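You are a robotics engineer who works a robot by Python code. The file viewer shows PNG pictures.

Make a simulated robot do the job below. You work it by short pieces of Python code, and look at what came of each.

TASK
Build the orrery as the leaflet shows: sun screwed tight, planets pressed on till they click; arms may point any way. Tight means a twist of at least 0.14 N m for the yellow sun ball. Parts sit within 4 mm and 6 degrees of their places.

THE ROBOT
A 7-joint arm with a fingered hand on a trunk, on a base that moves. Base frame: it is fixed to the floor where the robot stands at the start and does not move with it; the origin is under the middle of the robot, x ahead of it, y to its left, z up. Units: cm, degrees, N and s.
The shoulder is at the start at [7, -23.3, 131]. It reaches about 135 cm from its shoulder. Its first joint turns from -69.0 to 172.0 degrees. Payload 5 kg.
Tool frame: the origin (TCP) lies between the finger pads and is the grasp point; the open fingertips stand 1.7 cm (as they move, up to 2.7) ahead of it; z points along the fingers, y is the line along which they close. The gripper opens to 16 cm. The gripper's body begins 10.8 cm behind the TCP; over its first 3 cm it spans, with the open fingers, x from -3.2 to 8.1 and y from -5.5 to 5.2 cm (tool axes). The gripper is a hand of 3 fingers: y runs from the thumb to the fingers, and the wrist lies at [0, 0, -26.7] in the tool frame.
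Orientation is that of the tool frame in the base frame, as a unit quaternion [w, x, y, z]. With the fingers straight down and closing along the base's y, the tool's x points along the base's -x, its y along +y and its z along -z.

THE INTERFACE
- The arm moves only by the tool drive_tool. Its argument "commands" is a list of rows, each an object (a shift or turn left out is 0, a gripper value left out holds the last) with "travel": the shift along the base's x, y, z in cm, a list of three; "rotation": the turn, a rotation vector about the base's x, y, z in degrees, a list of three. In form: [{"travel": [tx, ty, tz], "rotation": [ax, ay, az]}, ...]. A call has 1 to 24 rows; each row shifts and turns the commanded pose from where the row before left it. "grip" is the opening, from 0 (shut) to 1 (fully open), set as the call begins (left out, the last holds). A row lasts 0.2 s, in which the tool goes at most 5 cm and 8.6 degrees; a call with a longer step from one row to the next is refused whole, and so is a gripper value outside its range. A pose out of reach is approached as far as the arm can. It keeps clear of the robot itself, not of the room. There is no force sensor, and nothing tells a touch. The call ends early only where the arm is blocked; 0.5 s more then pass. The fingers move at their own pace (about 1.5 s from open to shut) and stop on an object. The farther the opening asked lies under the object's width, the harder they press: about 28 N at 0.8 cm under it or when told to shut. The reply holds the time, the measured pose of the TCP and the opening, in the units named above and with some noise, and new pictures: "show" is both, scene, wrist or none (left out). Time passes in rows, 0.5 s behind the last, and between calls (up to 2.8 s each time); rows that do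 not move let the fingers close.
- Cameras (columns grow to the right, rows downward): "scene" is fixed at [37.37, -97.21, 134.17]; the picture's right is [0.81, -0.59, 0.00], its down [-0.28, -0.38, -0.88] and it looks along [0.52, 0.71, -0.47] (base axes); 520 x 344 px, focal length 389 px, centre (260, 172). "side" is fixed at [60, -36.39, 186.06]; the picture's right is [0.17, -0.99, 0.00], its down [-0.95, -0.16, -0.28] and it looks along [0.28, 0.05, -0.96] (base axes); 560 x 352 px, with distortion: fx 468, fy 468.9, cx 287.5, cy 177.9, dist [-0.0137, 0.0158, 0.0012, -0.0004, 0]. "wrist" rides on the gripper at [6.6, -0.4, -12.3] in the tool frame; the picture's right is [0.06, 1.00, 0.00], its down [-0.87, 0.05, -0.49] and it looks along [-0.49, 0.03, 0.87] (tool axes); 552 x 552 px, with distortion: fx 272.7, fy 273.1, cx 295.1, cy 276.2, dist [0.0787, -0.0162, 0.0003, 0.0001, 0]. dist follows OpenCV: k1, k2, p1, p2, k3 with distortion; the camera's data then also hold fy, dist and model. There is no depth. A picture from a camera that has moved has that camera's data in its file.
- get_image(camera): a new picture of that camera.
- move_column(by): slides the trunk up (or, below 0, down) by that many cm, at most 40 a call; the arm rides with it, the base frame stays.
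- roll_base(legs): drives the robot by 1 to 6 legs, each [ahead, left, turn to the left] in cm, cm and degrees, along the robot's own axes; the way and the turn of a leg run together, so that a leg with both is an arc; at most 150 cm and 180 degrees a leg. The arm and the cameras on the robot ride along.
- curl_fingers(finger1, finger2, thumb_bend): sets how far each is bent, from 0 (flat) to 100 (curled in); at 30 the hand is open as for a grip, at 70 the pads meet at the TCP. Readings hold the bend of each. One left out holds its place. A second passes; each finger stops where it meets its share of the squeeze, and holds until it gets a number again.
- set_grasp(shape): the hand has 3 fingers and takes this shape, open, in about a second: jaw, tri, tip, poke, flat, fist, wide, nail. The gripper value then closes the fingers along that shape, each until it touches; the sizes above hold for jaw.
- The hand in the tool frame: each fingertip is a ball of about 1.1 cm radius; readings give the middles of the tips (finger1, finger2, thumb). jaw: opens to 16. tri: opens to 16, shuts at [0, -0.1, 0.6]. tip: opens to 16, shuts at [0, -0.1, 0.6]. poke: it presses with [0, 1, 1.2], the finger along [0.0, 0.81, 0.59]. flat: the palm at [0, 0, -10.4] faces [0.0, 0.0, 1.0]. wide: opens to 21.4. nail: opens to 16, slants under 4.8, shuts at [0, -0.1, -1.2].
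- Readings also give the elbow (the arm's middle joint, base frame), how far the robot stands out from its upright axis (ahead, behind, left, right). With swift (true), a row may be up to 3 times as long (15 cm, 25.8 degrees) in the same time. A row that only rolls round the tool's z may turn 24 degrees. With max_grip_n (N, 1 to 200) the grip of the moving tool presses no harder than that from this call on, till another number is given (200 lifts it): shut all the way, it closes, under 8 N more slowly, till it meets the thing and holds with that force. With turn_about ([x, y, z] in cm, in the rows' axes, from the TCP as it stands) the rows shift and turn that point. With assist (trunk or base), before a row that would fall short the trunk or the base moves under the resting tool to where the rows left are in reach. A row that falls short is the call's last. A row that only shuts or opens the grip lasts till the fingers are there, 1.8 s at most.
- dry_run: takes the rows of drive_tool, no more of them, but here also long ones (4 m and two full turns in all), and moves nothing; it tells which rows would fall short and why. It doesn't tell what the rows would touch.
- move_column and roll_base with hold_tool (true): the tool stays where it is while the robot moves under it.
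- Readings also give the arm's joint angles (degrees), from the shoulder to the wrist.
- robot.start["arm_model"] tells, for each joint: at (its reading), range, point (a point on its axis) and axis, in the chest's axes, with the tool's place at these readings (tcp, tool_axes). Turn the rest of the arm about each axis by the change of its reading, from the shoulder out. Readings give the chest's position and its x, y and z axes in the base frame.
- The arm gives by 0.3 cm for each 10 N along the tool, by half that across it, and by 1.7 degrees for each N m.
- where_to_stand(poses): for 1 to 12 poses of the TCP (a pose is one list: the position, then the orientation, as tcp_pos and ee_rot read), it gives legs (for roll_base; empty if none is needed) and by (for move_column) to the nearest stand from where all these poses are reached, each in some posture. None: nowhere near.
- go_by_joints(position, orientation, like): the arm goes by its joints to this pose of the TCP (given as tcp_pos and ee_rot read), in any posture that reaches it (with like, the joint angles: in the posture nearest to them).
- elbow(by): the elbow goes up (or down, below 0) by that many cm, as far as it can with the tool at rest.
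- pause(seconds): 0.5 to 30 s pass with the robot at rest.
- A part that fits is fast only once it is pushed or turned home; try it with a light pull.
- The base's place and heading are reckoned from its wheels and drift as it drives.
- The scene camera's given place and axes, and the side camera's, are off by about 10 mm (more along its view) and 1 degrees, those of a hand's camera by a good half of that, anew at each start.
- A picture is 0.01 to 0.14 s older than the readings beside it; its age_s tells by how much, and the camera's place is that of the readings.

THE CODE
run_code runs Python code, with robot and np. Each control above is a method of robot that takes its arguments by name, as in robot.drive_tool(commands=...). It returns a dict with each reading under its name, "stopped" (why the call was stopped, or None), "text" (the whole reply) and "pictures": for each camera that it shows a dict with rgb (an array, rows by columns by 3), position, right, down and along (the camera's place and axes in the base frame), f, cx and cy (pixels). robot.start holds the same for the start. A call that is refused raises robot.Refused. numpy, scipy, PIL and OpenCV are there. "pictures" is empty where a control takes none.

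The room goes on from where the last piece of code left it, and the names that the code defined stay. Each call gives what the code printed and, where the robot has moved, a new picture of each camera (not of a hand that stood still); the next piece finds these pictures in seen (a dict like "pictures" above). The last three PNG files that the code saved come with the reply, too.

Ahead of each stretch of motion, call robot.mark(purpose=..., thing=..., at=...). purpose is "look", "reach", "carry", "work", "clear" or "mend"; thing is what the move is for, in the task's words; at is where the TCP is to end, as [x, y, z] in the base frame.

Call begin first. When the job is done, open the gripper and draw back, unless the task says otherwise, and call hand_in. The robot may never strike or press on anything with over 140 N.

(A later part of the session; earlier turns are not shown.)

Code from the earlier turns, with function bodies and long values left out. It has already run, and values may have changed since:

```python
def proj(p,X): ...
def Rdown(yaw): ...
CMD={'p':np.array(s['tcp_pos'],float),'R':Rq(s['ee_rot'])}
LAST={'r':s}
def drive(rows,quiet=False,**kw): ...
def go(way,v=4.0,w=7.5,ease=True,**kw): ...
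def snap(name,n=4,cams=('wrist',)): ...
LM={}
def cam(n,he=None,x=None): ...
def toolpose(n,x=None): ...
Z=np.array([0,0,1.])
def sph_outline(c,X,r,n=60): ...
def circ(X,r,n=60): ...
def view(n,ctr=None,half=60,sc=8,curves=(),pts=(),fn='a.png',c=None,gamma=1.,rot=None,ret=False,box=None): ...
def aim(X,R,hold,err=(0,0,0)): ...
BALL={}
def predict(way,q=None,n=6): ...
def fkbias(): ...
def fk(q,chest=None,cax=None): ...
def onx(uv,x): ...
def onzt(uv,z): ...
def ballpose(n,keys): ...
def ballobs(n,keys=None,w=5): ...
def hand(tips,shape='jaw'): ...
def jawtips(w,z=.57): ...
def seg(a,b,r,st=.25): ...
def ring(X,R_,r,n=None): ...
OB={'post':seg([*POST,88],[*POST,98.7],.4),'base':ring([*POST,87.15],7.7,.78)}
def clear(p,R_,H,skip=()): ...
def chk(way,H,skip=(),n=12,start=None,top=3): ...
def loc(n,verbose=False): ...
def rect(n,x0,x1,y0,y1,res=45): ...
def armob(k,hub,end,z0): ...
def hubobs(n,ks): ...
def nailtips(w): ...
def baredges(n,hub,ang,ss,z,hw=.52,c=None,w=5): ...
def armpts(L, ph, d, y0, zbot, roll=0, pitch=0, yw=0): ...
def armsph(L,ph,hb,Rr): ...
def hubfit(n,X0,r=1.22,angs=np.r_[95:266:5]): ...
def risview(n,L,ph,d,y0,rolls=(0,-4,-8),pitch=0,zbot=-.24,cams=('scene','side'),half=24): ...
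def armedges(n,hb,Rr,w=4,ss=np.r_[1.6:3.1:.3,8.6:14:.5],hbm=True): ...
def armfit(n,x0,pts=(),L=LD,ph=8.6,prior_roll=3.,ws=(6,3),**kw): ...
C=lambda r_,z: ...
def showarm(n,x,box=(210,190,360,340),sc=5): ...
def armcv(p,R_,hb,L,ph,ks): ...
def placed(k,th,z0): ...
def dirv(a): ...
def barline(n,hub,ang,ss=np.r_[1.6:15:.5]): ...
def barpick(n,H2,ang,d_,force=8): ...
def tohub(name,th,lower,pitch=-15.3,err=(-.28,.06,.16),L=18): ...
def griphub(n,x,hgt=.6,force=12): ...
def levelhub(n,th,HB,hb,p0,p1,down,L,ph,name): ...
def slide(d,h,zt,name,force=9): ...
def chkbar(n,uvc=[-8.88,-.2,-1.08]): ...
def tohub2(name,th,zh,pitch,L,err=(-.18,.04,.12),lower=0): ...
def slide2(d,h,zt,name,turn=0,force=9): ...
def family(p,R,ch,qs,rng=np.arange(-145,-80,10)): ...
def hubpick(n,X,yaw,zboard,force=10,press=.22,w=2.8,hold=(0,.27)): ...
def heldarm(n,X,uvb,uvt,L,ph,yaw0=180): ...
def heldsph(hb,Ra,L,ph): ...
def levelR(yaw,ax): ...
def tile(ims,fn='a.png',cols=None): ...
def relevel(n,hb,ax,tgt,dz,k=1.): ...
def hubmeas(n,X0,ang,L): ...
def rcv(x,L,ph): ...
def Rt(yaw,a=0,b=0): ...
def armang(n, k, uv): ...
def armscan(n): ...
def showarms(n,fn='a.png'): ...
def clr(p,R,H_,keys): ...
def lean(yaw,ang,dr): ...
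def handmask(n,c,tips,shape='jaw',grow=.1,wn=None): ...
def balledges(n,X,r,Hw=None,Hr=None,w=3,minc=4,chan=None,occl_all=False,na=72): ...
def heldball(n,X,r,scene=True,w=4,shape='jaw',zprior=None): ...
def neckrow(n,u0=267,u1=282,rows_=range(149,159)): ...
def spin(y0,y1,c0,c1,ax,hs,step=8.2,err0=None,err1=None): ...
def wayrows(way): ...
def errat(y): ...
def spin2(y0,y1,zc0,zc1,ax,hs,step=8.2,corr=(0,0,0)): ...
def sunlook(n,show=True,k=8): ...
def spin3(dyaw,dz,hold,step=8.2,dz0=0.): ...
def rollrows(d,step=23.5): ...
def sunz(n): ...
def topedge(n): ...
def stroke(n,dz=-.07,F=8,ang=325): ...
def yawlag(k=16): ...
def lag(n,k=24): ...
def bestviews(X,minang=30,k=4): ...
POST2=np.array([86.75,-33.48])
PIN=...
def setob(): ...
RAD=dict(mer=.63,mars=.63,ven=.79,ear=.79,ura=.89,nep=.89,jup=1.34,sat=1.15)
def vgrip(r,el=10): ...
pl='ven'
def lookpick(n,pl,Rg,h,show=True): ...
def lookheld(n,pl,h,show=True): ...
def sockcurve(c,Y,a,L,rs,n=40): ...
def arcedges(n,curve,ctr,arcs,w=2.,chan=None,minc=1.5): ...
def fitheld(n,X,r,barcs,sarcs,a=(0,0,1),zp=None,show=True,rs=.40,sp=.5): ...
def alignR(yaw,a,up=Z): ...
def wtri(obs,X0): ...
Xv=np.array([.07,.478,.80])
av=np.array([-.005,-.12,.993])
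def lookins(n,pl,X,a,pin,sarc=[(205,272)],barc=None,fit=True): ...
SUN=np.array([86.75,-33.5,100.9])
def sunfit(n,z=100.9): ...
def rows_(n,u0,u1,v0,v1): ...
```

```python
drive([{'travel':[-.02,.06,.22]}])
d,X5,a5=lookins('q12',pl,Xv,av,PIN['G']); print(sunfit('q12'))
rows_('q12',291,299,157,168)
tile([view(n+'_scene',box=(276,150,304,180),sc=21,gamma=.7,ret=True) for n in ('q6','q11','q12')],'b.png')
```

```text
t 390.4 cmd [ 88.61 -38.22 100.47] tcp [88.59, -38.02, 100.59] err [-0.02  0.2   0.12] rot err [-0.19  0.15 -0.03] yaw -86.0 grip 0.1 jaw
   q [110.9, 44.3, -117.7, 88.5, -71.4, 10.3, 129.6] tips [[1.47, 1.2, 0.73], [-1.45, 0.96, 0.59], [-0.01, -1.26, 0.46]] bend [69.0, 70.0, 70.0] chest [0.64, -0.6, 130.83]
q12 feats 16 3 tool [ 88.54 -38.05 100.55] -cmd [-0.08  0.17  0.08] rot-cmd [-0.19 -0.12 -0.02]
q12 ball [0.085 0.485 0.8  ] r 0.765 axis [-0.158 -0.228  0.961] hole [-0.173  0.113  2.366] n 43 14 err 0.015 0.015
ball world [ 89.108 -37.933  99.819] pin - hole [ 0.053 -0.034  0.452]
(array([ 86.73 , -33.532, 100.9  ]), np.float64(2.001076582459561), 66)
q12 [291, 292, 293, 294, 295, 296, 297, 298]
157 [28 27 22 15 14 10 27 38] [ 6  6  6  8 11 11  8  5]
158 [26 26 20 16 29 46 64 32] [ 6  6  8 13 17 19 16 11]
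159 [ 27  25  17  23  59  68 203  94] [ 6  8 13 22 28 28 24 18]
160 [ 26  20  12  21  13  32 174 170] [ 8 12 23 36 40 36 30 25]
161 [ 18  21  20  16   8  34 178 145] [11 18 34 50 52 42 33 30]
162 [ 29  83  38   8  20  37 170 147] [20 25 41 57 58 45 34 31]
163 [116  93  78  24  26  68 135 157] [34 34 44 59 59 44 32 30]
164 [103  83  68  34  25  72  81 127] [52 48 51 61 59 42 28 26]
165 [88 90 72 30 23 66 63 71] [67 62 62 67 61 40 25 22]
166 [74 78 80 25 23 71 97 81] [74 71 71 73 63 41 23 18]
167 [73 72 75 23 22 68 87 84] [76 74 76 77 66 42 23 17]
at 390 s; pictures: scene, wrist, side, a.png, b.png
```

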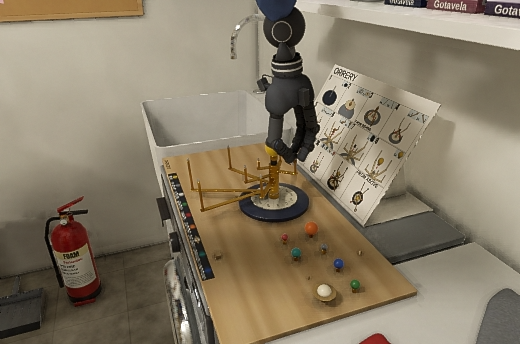

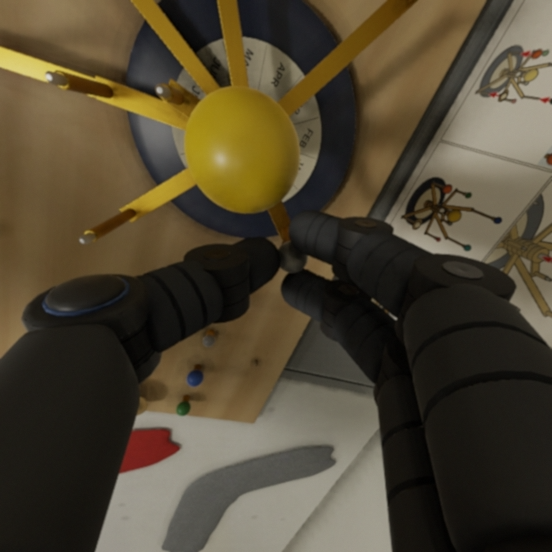

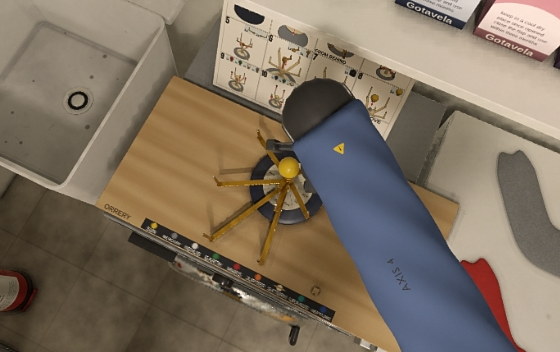

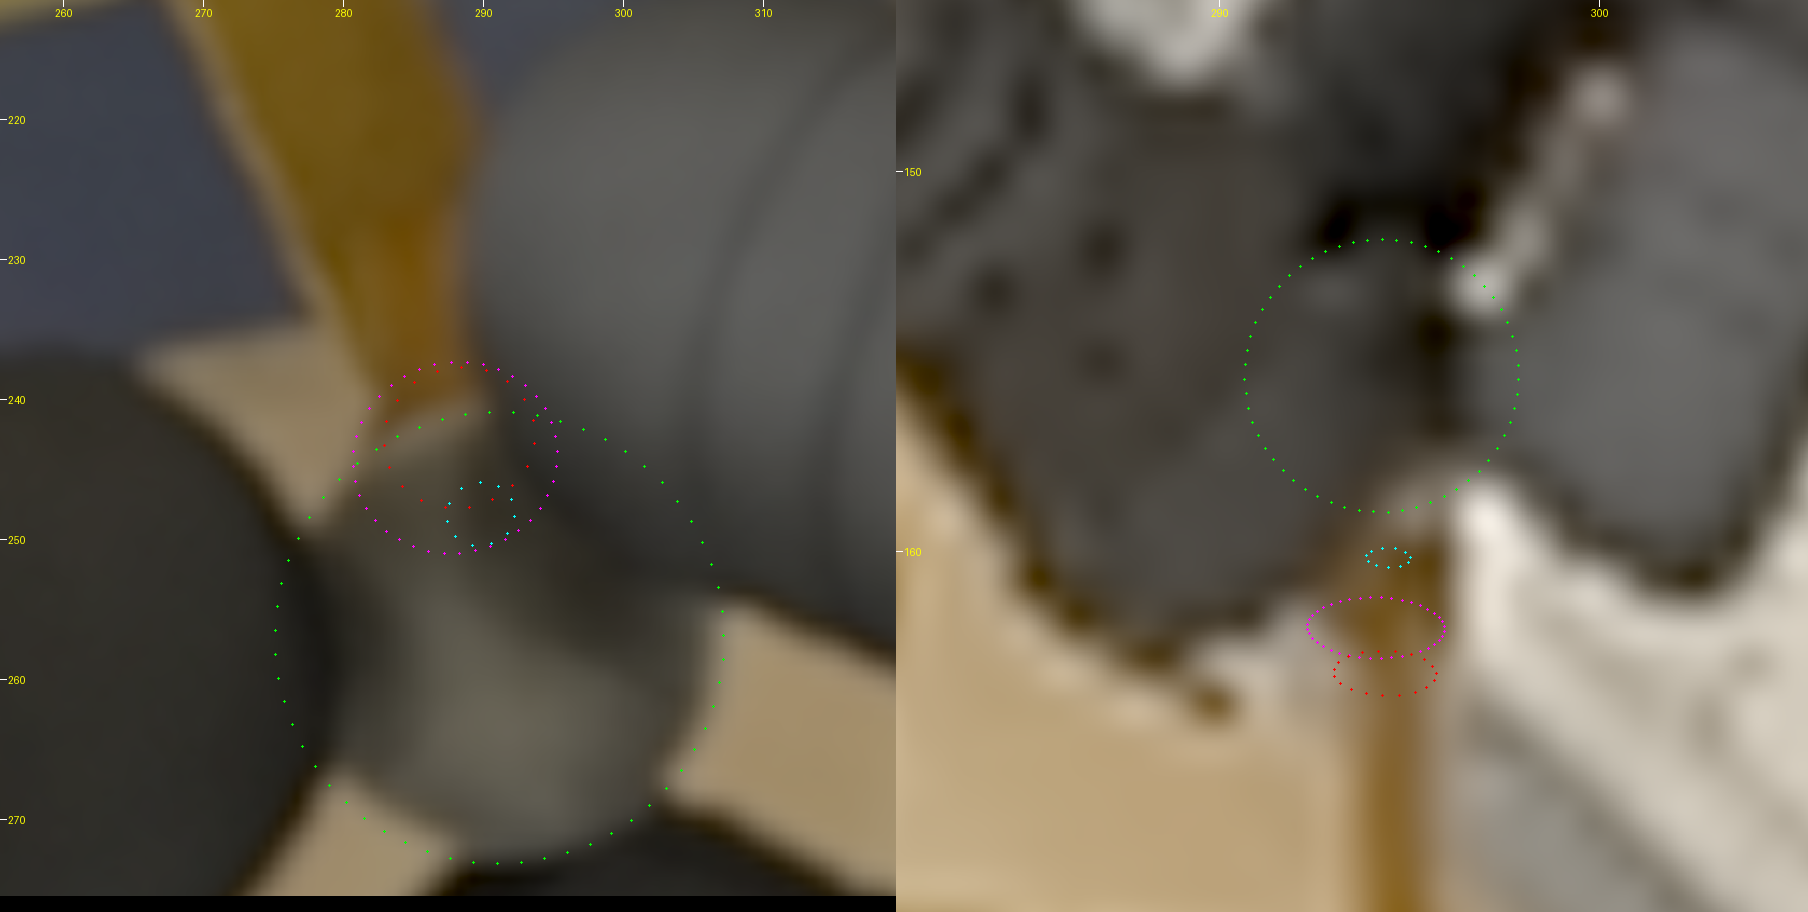

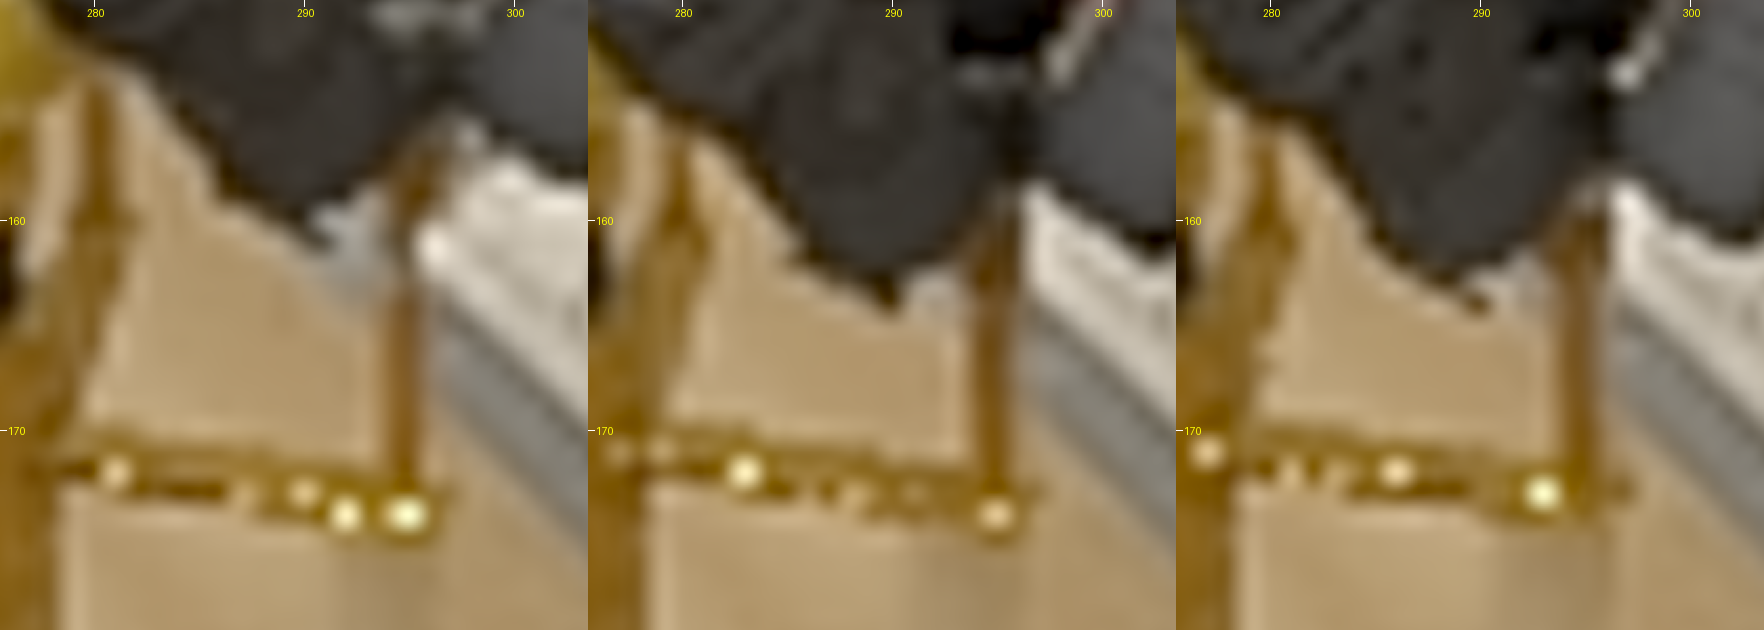

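```python
OB['ven']=np.array([[89.18,-37.96,99.55,.79]]); DONE={'ven'}
pl='mars'; hm=np.array([.04,.46,.82]); Rg=Rdown(-104); ERRP=np.array([-.1,.3,.13]); pg=LM[pl]-Rg.apply(hm)-ERRP
p0_=CMD['p'].copy(); R0_=CMD['R']
way=[(p0_+[0,0,-.15],R0_),(p0_+[0,-.1,2.4],R0_),(p0_+[-2.5,-4.5,2.2],Rdown(-92)),(pg+[1,.8,7.],Rdown(-101)),(pg+[0,0,2.4],Rg)]
chk(way+[(pg,Rg)],hand(jawtips(1.7))); predict(way)
```

```text
-> [ 88.6 -38.2 100.3] [('ven', 0.05), ('risG', 1.05), ('sun', 1.68)]
 -> [ 88.6 -38.3 102.9] [('ven', 0.1), ('risG', 1.19), ('sun', 1.69)]
 -> [ 86.1 -42.7 102.7] [('ven', 1.02), ('sun', 2.18), ('risG', 2.65)]
 -> [ 79.7 -46.6  95.5] [('ven', 2.58), ('risG', 3.72), ('risE', 4.54)]
 -> [ 78.7 -47.4  90.9] [('mars', 1.5), ('jup', 2.12), ('ura', 2.78)]
 -> [ 78.7 -47.4  88.5] [('mars', 0.29), ('jup', 0.62), ('risE', 1.72)]
[ 88.6 -38.2 100.3] -86 q [ 110.   45. -118.   88.  -71.   11.  129.] err 0.0 shelf 6.6
[ 88.6 -38.3 102.9] -86 q [ 112.   45. -117.   88.  -73.   12.  129.] err 0.0 shelf 6.6
[ 86.1 -42.7 102.7] -92 q [ 112.   44. -119.   84.  -79.   17.  129.] err 0.0 shelf 4.6
[ 79.7 -46.6  95.5] -101 q [ 110.   53. -120.   93.  -75.   11.  140.] err 0.0 shelf 5.4
[ 78.7 -47.4  90.9] -104 q [ 106.   54. -121.   93.  -72.    9.  143.] err 0.0 shelf 10.5
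at 390 s; pictures: none, as the robot has not moved
```

```python
robot.mark(purpose='clear',thing='Venus (white planet)',at=[float(x) for x in way[1][0]])
drive([{'travel':[0,0,0]},{'travel':[0,0,.5]},{'travel':[0,-.05,1.6]}],grip=2.0/16,quiet=True)
snap('r0',8,('wrist',)); snap('r0',16,('scene',))
robot.mark(purpose='reach',thing='Mars (red planet)',at=[float(x) for x in pg])
go(way[2:],v=3.5,w=7,grip=1.6/16)
d,Y_=lookpick('r1',pl,Rg,hm)
snap('r1',16,('side',)); view('r0_scene',box=(255,135,310,185),sc=16,fn='b.png',gamma=.7)
```

```text
t 394.9 cmd [ 78.65 -47.41  90.88] tcp [78.61, -47.14, 91.0] err [-0.04  0.27  0.12] rot err [-0.   -0.    0.35] yaw -103.6 grip 1.62 jaw
   q [108.1, 52.8, -122.8, 93.7, -71.3, 9.4, 143.1] tips [[1.44, 1.77, 0.61], [-1.49, 1.84, 0.66], [-0.15, -1.99, 0.51]] bend [66.0, 66.0, 66.0] chest [0.53, -0.7, 130.94]
r1 feats 0 4 tool [ 78.65 -47.1   91.05] -cmd [-0.01  0.31  0.17] rot-cmd [-0.06  0.03  0.22]
r1 ball in tool [0.016 0.366 3.237] world [ 79.005 -47.18   87.816] n [52, 72] err 0.005
ball - hold point [-0.098 -0.004 -2.417] LM [ 79.01 -47.19  87.79]
at 395 s; pictures: scene, wrist, side, a.png, b.png
```

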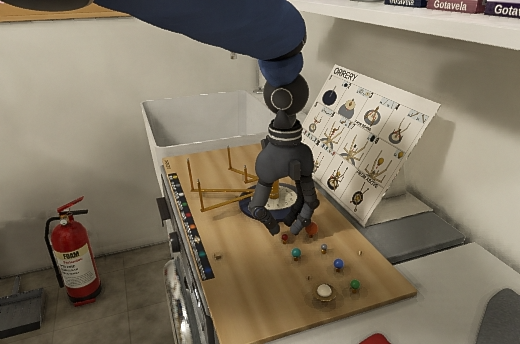

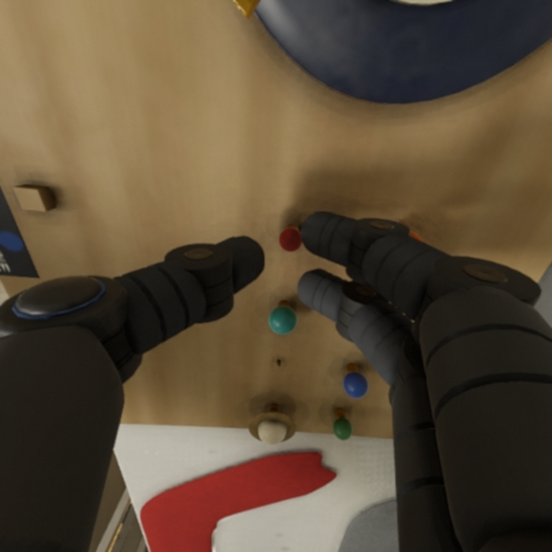

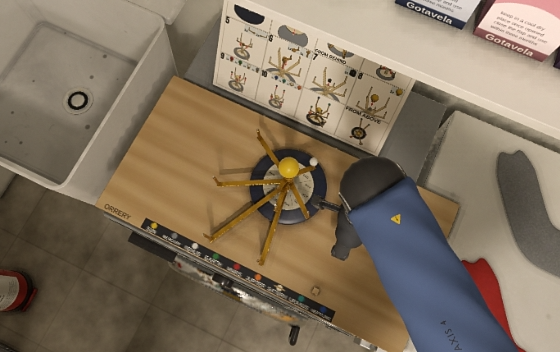

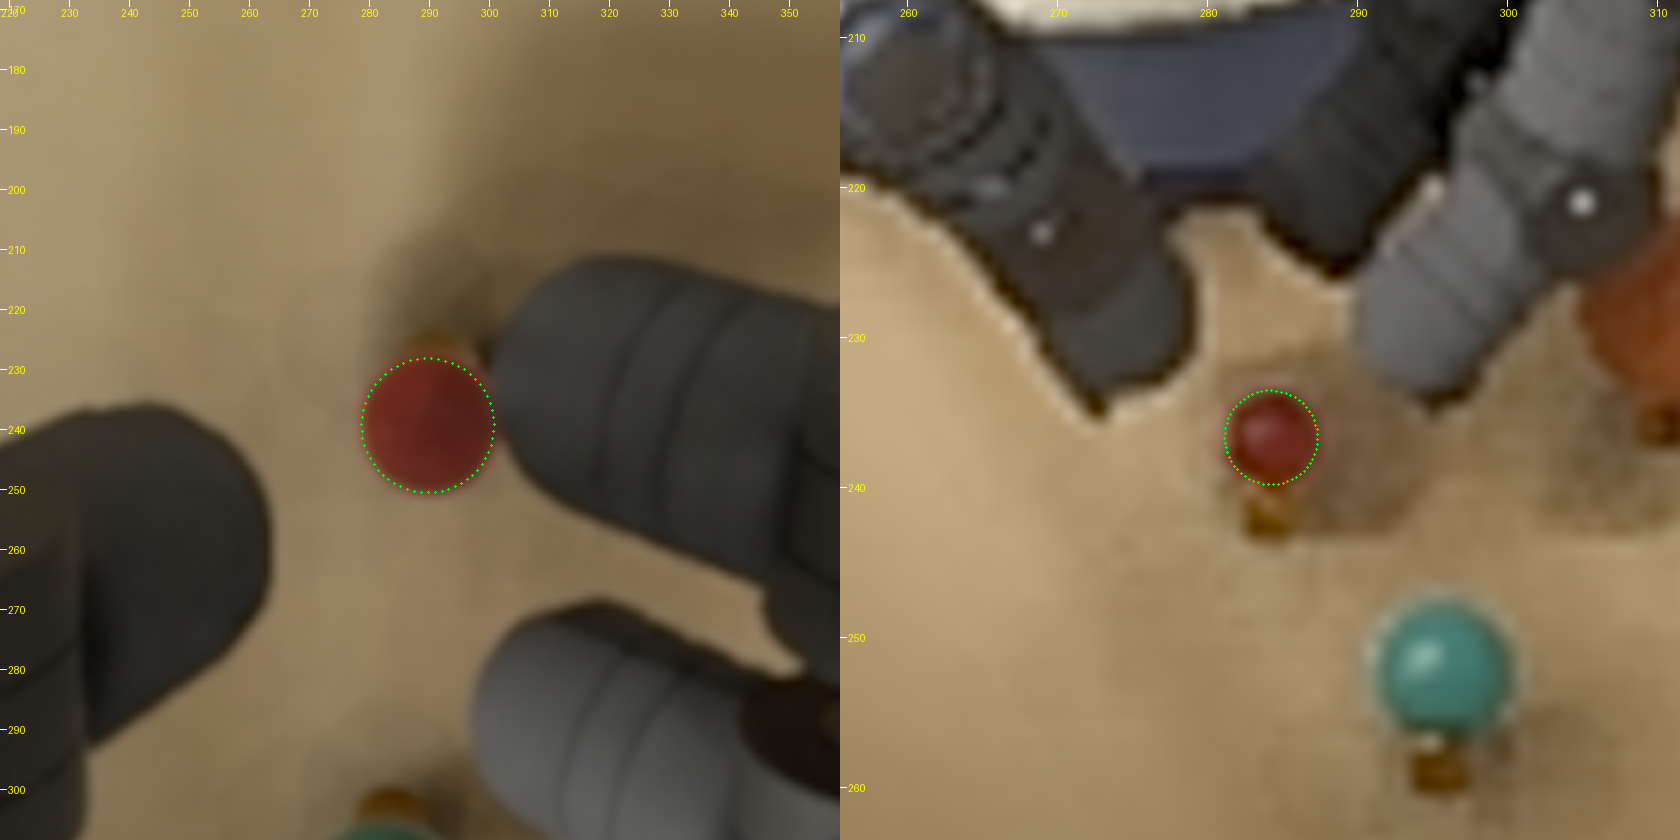

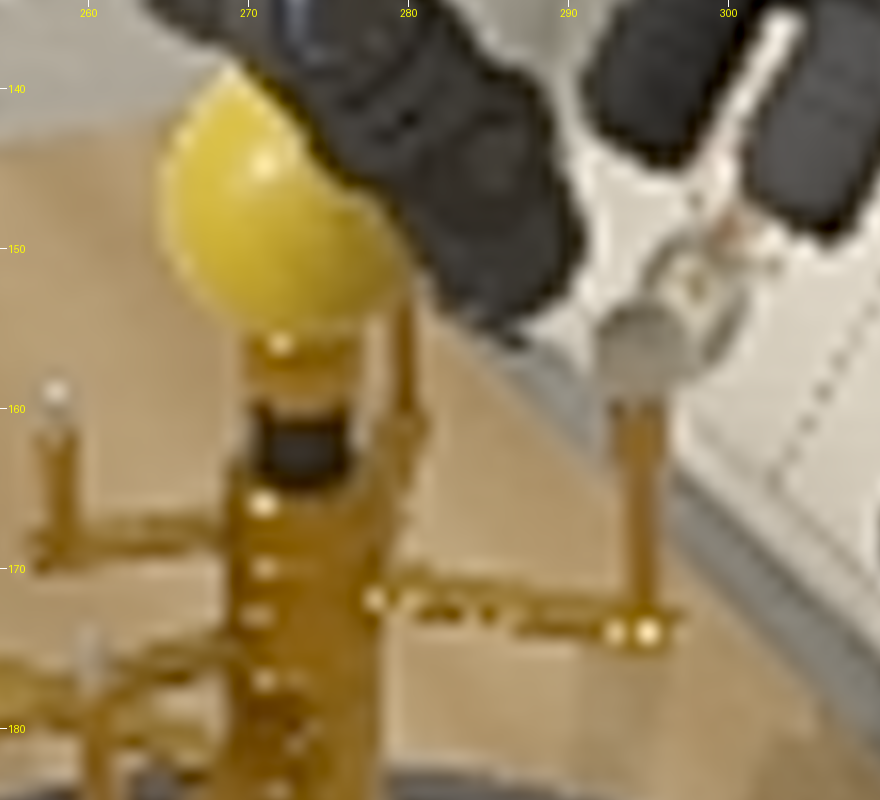

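```python
drive([{'travel':[d[0]*.7,d[1]*.7,d[2]*.35]},{'travel':[d[0]*.3,d[1]*.3,d[2]*.4]},{'travel':[0,0,d[2]*.25]}])
d,Y_=lookpick('r2',pl,Rg,hm)
fitheld('r2',[.04,.46,.82],.63,[(0,200),(215,235),(310,359)],[(205,300)],show=False)
```

```text
t 396.0 cmd [ 78.56 -47.42  88.46] tcp [78.46, -47.05, 88.63] err [-0.1   0.37  0.17] rot err [-0.05  0.25  0.35] yaw -103.6 grip 1.62 jaw
   q [106.1, 52.7, -122.6, 93.3, -70.0, 8.2, 143.0] tips [[1.44, 1.77, 0.61], [-1.49, 1.84, 0.66], [-0.15, -1.99, 0.51]] bend [66.0, 66.0, 66.0] chest [0.54, -0.7, 130.94]
r2 feats 0 3 tool [ 78.6  -47.12  88.75] -cmd [0.05 0.3  0.29] rot-cmd [-0.08  0.16  0.26]
r2 ball in tool [0.045 0.474 0.856] world [ 79.07  -47.185  87.896] n [65, 72] err 0.02
ball - hold point [ 0.015  0.002 -0.036] LM [ 79.01 -47.19  87.79]
r2 ball [0.098 0.483 0.82 ] r 0.67 axis [-0.025  0.003  1.   ] hole [0.06  0.488 2.29 ] n 90 23 err 0.014 0.003
at 396 s; pictures: scene, wrist, side, a.png
```

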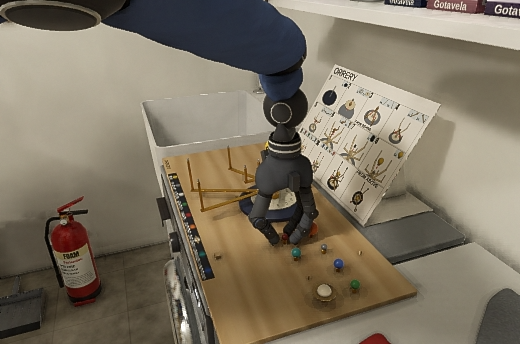

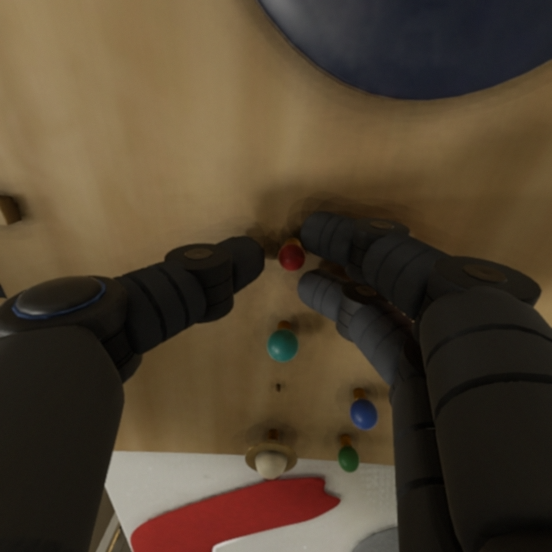

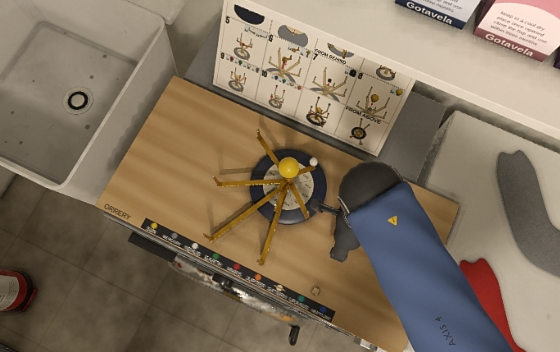

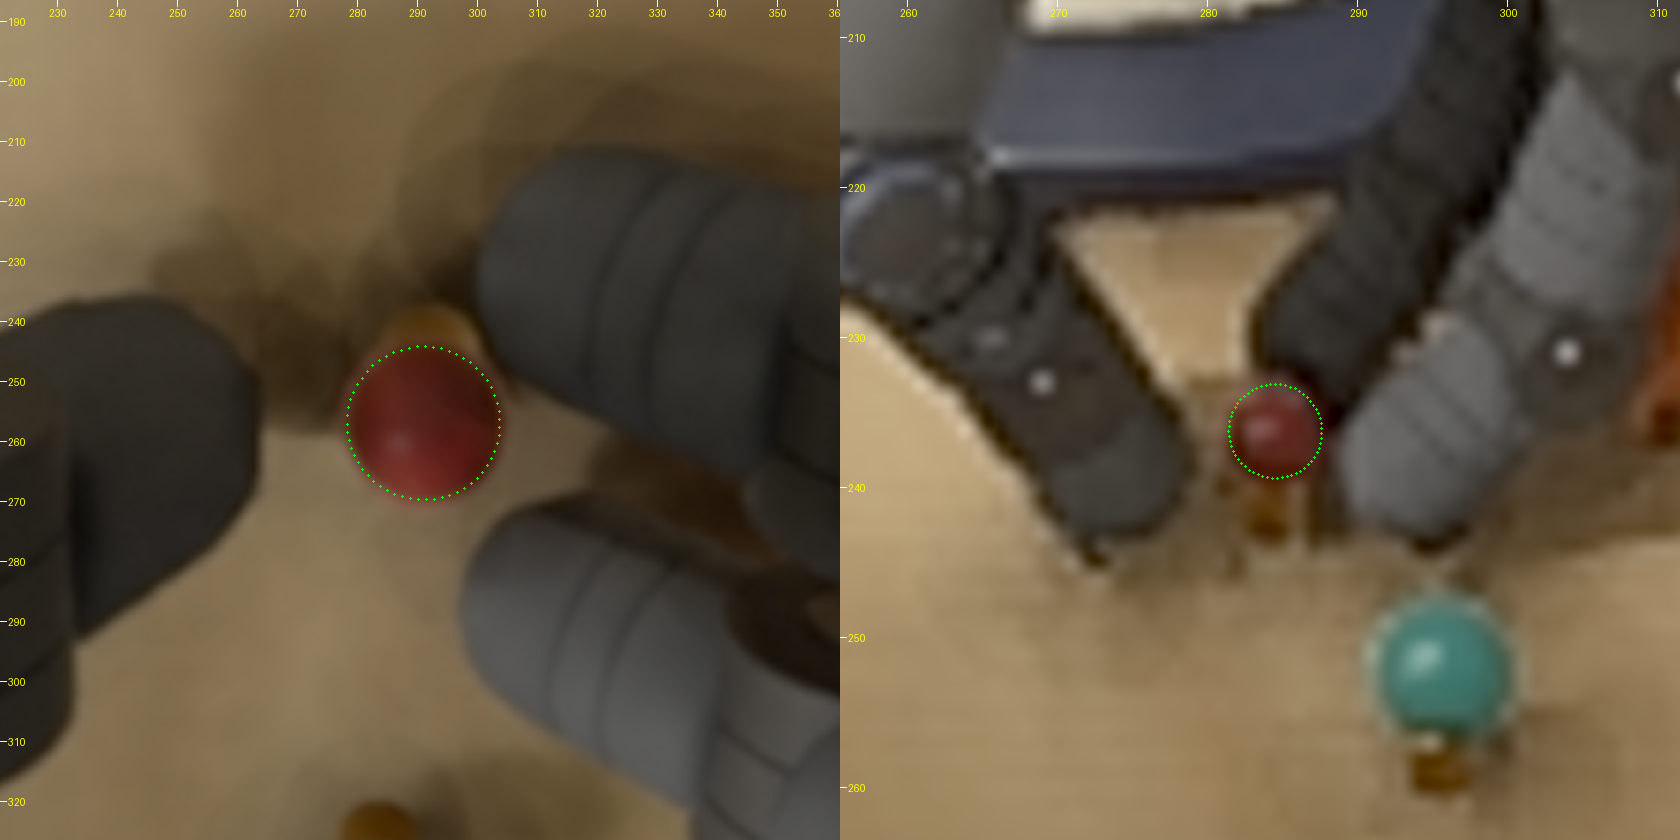

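```python
drive([{'travel':[0,0,0]}]*3,grip=.2/16,max_grip_n=2.5)
BALL.pop('mars',None)
snap('r3',12,('wrist',)); snap('r3',16,('scene',)); loc('r3')
BARS=[(5,40),(60,100),(105,150),(200,235)]
Xm,am=fitheld('r3',[.08,.48,.85],.63,BARS,[(190,255)],a=(0,0,1))
```

```text
t 397.2 cmd [ 78.56 -47.42  88.46] tcp [78.48, -47.09, 88.61] err [-0.08  0.33  0.15] rot err [-0.05  0.25  0.35] yaw -103.6 grip 0.0 jaw
   q [106.1, 52.8, -122.6, 93.3, -69.9, 8.2, 143.0] tips [[1.5, 1.14, 0.58], [-1.49, 0.79, 0.58], [-0.01, -1.19, 0.54]] bend [70.0, 71.0, 70.0] chest [0.54, -0.7, 130.93]
r3 feats 0 3 tool [ 78.63 -47.16  88.72] -cmd [0.07 0.26 0.26] rot-cmd [-0.07  0.13  0.25]
r3 ball [0.065 0.442 0.85 ] r 0.666 axis [-0.071 -0.095  0.993] hole [-0.039  0.303  2.31 ] n 53 16 err 0.021 0.002
at 397 s; pictures: scene, wrist, side, a.png
```

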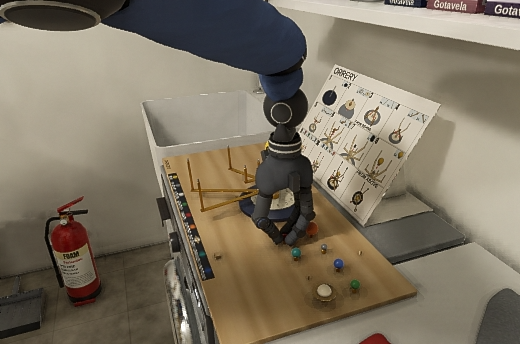

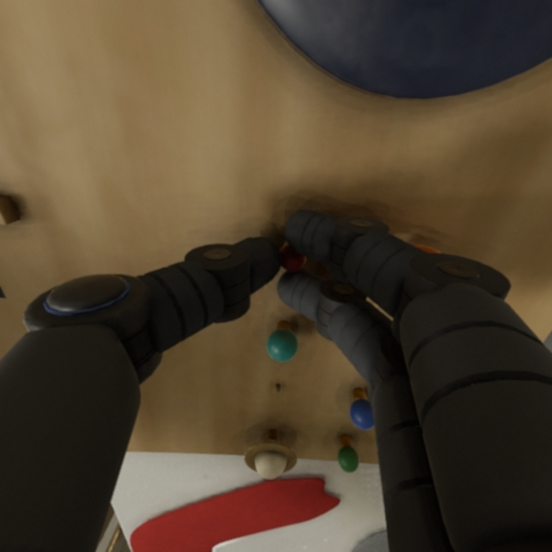

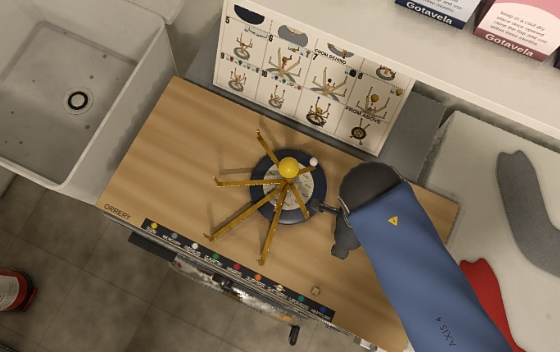

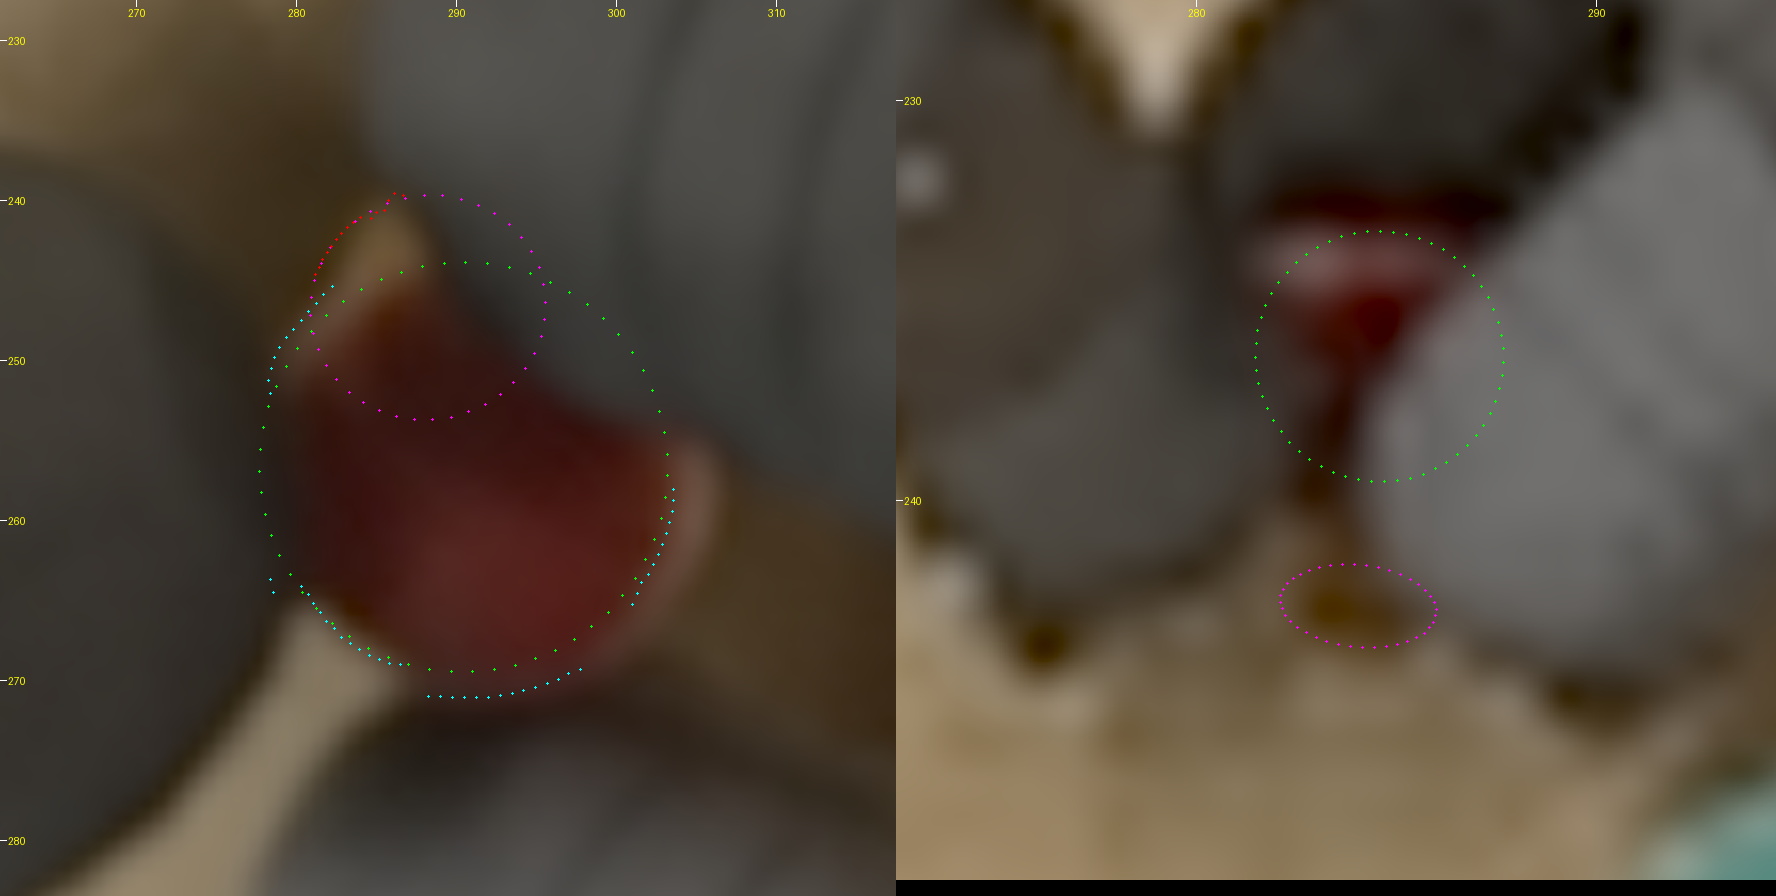

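```python
OB.pop('mars',None)
robot.mark(purpose='carry',thing='Mars (red planet)',at=[float(x) for x in PIN['E']+[0,0,1.6]])
drive([{'travel':[0,0,.4]},{'travel':[0,0,.8]},{'travel':[0,0,1.2]},{'travel':[0,0,1.0]}])
snap('r4',30,('wrist',)); snap('r4',30,('scene',)); loc('r4')
p,R_=toolpose('r4'); Y=p+R_.apply([.05,.56,.85])
tile([view('r4',(292,254),half=24,sc=18,gamma=.55,ret=True),view('r4_scene',Y-[0,0,.7],half=10,sc=43,gamma=.6,ret=True,curves=[sph_outline(cam('r4_scene'),Y,.63),sockcurve(cam('r4_scene'),Y,-Z,1.47,.4)])])
```

```text
t 398.4 cmd [ 78.56 -47.42  91.86] tcp [78.47, -47.43, 91.93] err [-0.09 -0.01  0.07] rot err [-0.   -0.    0.35] yaw -103.6 grip 0.0 jaw
   q [108.4, 53.2, -122.1, 93.9, -72.2, 9.4, 142.8] tips [[1.5, 1.14, 0.58], [-1.49, 0.79, 0.58], [-0.01, -1.19, 0.54]] bend [70.0, 71.0, 70.0] chest [0.62, -0.67, 131.17]
r4 feats 0 1 tool [ 78.63 -47.22  92.1 ] -cmd [0.07 0.2  0.24] rot-cmd [0.02 0.1  0.19]
at 398 s; pictures: scene, wrist, side, a.png
```

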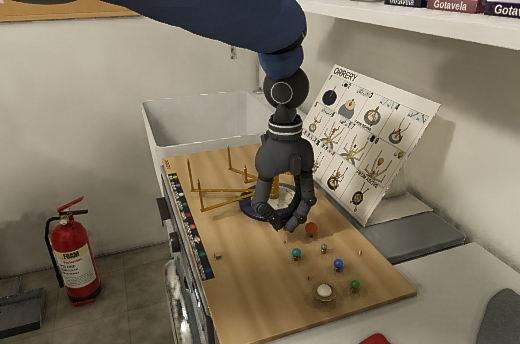

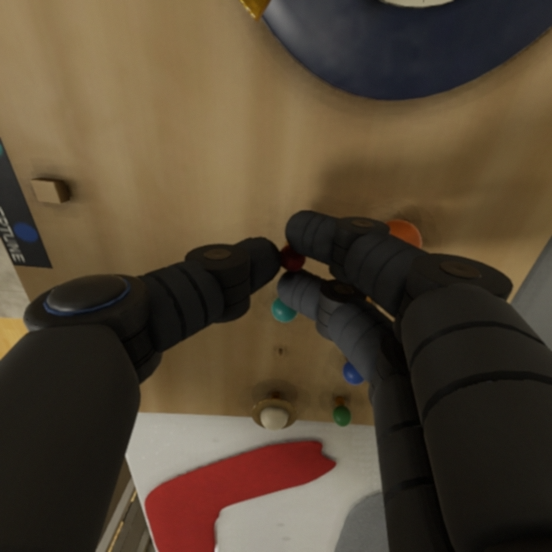

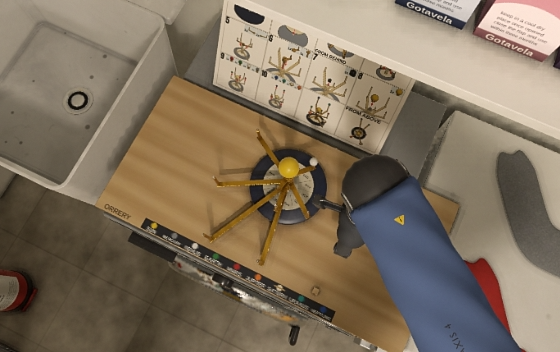

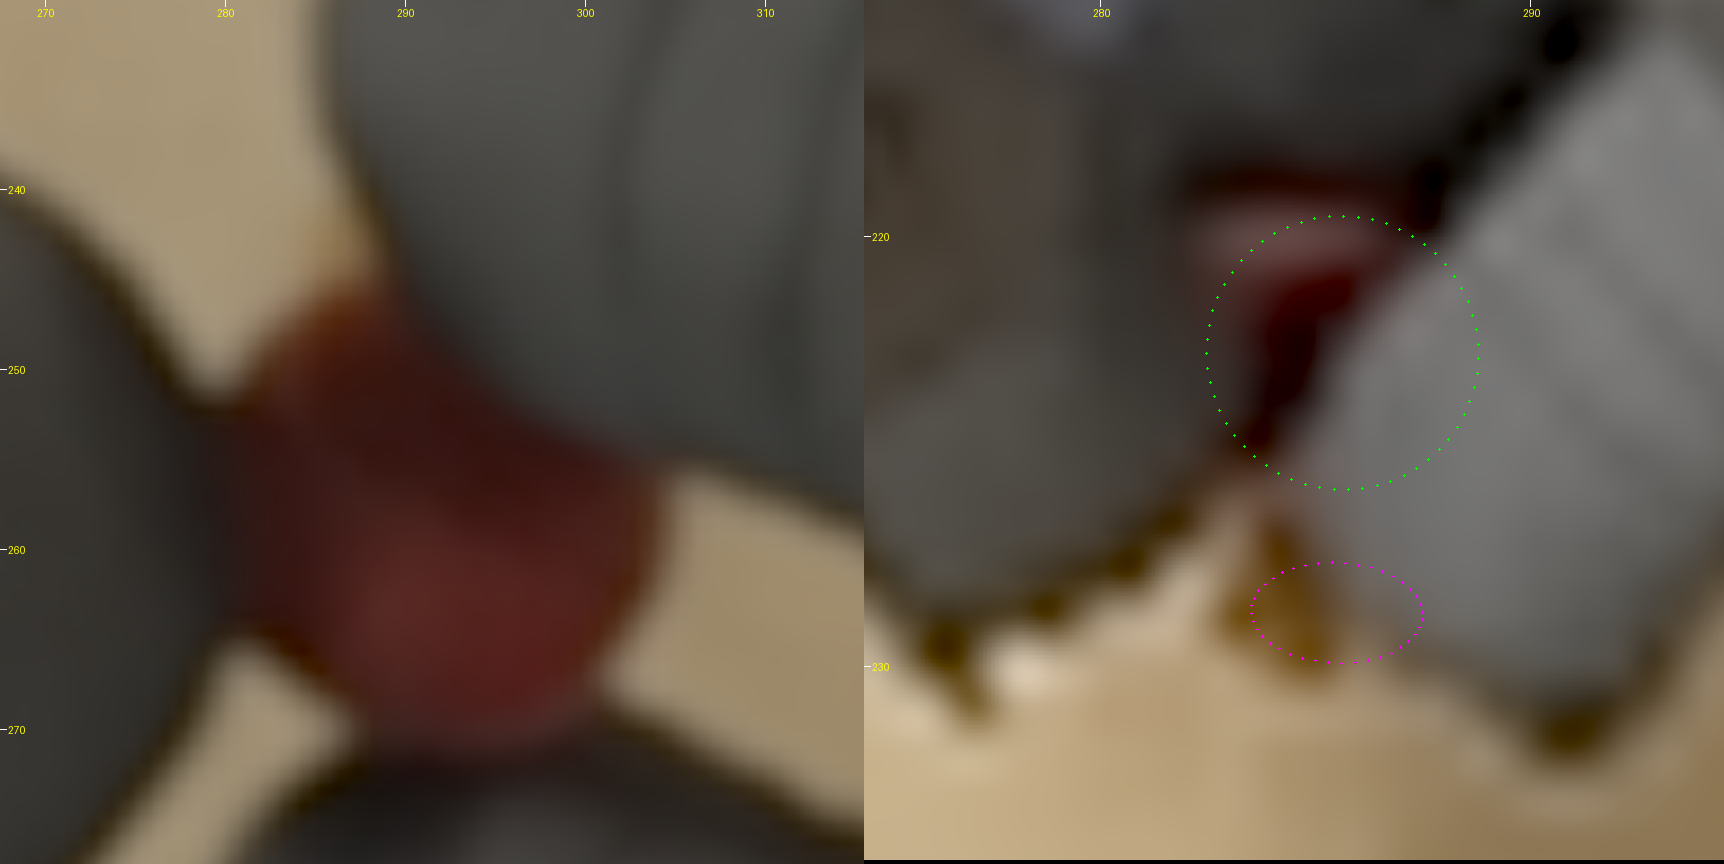

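```python
BARS=[(-5,35),(110,145),(205,240)]
Xm,am=fitheld('r4',[.06,.54,.85],.63,BARS,[(183,228)],a=(0,-.03,1),show=False,sp=.1)
fitheld('r2',[.04,.46,.85],.63,BARS,[(183,228)],show=False,sp=.1)
def pinup(k,deg=2.7):
    d=PIN[k][:2]-POST2; d=d/np.linalg.norm(d); return np.r_[d*np.sin(np.radians(deg)),np.cos(np.radians(deg))]
am=np.array([-.01,-.035,.999]); holem=Xm+am*1.47
Rp=alignR(-93,am,pinup('E')); ph=aim(PIN['E']+[0,0,1.9],Rp,holem+[0,-.65,0],[-.05,.25,.2])
way=[(np.array([78.4,-45.5,98.5]),Rdown(-100)),(ph+[-.2,-2.5,0],Rp),(ph,Rp)]
Hc=hand(LAST['r']['fingertips']); chk(way+[(ph-[0.6,0,2.8],Rp)],Hc)
go(way,v=3.5,w=7)
def lookhover(n,pl,X,a,k,barc,sarc,sp=.1):
    snap(n,14,('wrist',)); snap(n,24,('scene',)); loc(n); r=RAD[pl]; L=r+.84
    X5,a5=fitheld(n,X,r,barc,sarc,a=a,show=False,sp=sp)
    p,R_=toolpose(n); Y=p+R_.apply(X); A=R_.apply(a); c=cam(n); cs=cam(n+'_scene'); pin=PIN[k]
    print('model pin wrist',proj(c,pin)[0].round(2),'scene',proj(cs,pin)[0].round(2),'hole scene',proj(cs,Y+A*L)[0].round(2),'sun',sunfit(n)[0].round(3) if 0<proj(c,SUN)[0][1]<552 else None)
    cv=lambda c:[sph_outline(c,Y,r),sockcurve(c,Y,A,L,.4),circ(pin,.13,12),circ(pin-pinup(k)*.75,.27,20)]
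    tile([view(n,(proj(c,pin)[0]+proj(c,Y)[0])/2,half=28,sc=16,gamma=.6,ret=True,curves=cv(c)),view(n+'_scene',pin+[0,0,.8],half=12,sc=38,gamma=.6,ret=True,curves=cv(cs))])
    return X5,a5
X5,a5=lookhover('r5',pl,Xm,am,'E',BARS,[(183,228)])
```

```text
r4 ball [0.043 0.509 0.85 ] r 0.656 axis [ 0.035 -0.022  0.999] hole [0.095 0.476 2.319] n 36 11 err 0.004 0.003
r2 ball [0.112 0.47  0.85 ] r 0.676 axis [-0.008  0.04   0.999] hole [0.1   0.528 2.319] n 37 12 err 0.005 0.004
 -> [ 78.4 -45.5  98.5] [('ura', 3.49), ('jup', 3.73), ('risE', 4.31)]
 -> [ 79.3 -41.4 102.1] [('risE', 2.48), ('sun', 5.13), ('armE', 5.96)]
 -> [ 79.5 -38.9 102.1] [('risE', 2.27), ('sun', 3.22), ('risH', 5.15)]
 -> [ 78.9 -38.9  99.3] [('risE', 0.24), ('sun', 2.87), ('risH', 3.91)]
t 400.0 cmd [ 79.55 -38.89 102.14] tcp [79.71, -38.79, 102.2] err [0.16 0.1  0.06] rot err [-0.09  0.38  0.26] yaw -92.7 grip 0.0 jaw
   q [114.9, 50.3, -118.4, 99.6, -74.8, 12.0, 140.3] tips [[1.5, 1.14, 0.58], [-1.49, 0.79, 0.58], [-0.01, -1.19, 0.54]] bend [70.0, 71.0, 70.0] chest [0.68, -0.61, 131.0]
r5 feats 26 4 tool [ 79.75 -38.8  102.32] -cmd [0.2  0.09 0.17] rot-cmd [-0.21  0.36  0.32]
r5 ball [0.045 0.509 0.85 ] r 0.656 axis [ 0.048 -0.018  0.999] hole [0.115 0.484 2.318] n 37 12 err 0.004 0.004
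model pin wrist [274.75 231.15] scene [260.57 175.54] hole scene [264.49 166.5 ] sun [ 86.81  -33.539 100.9  ]
at 400 s; pictures: scene, wrist, side, a.png
```

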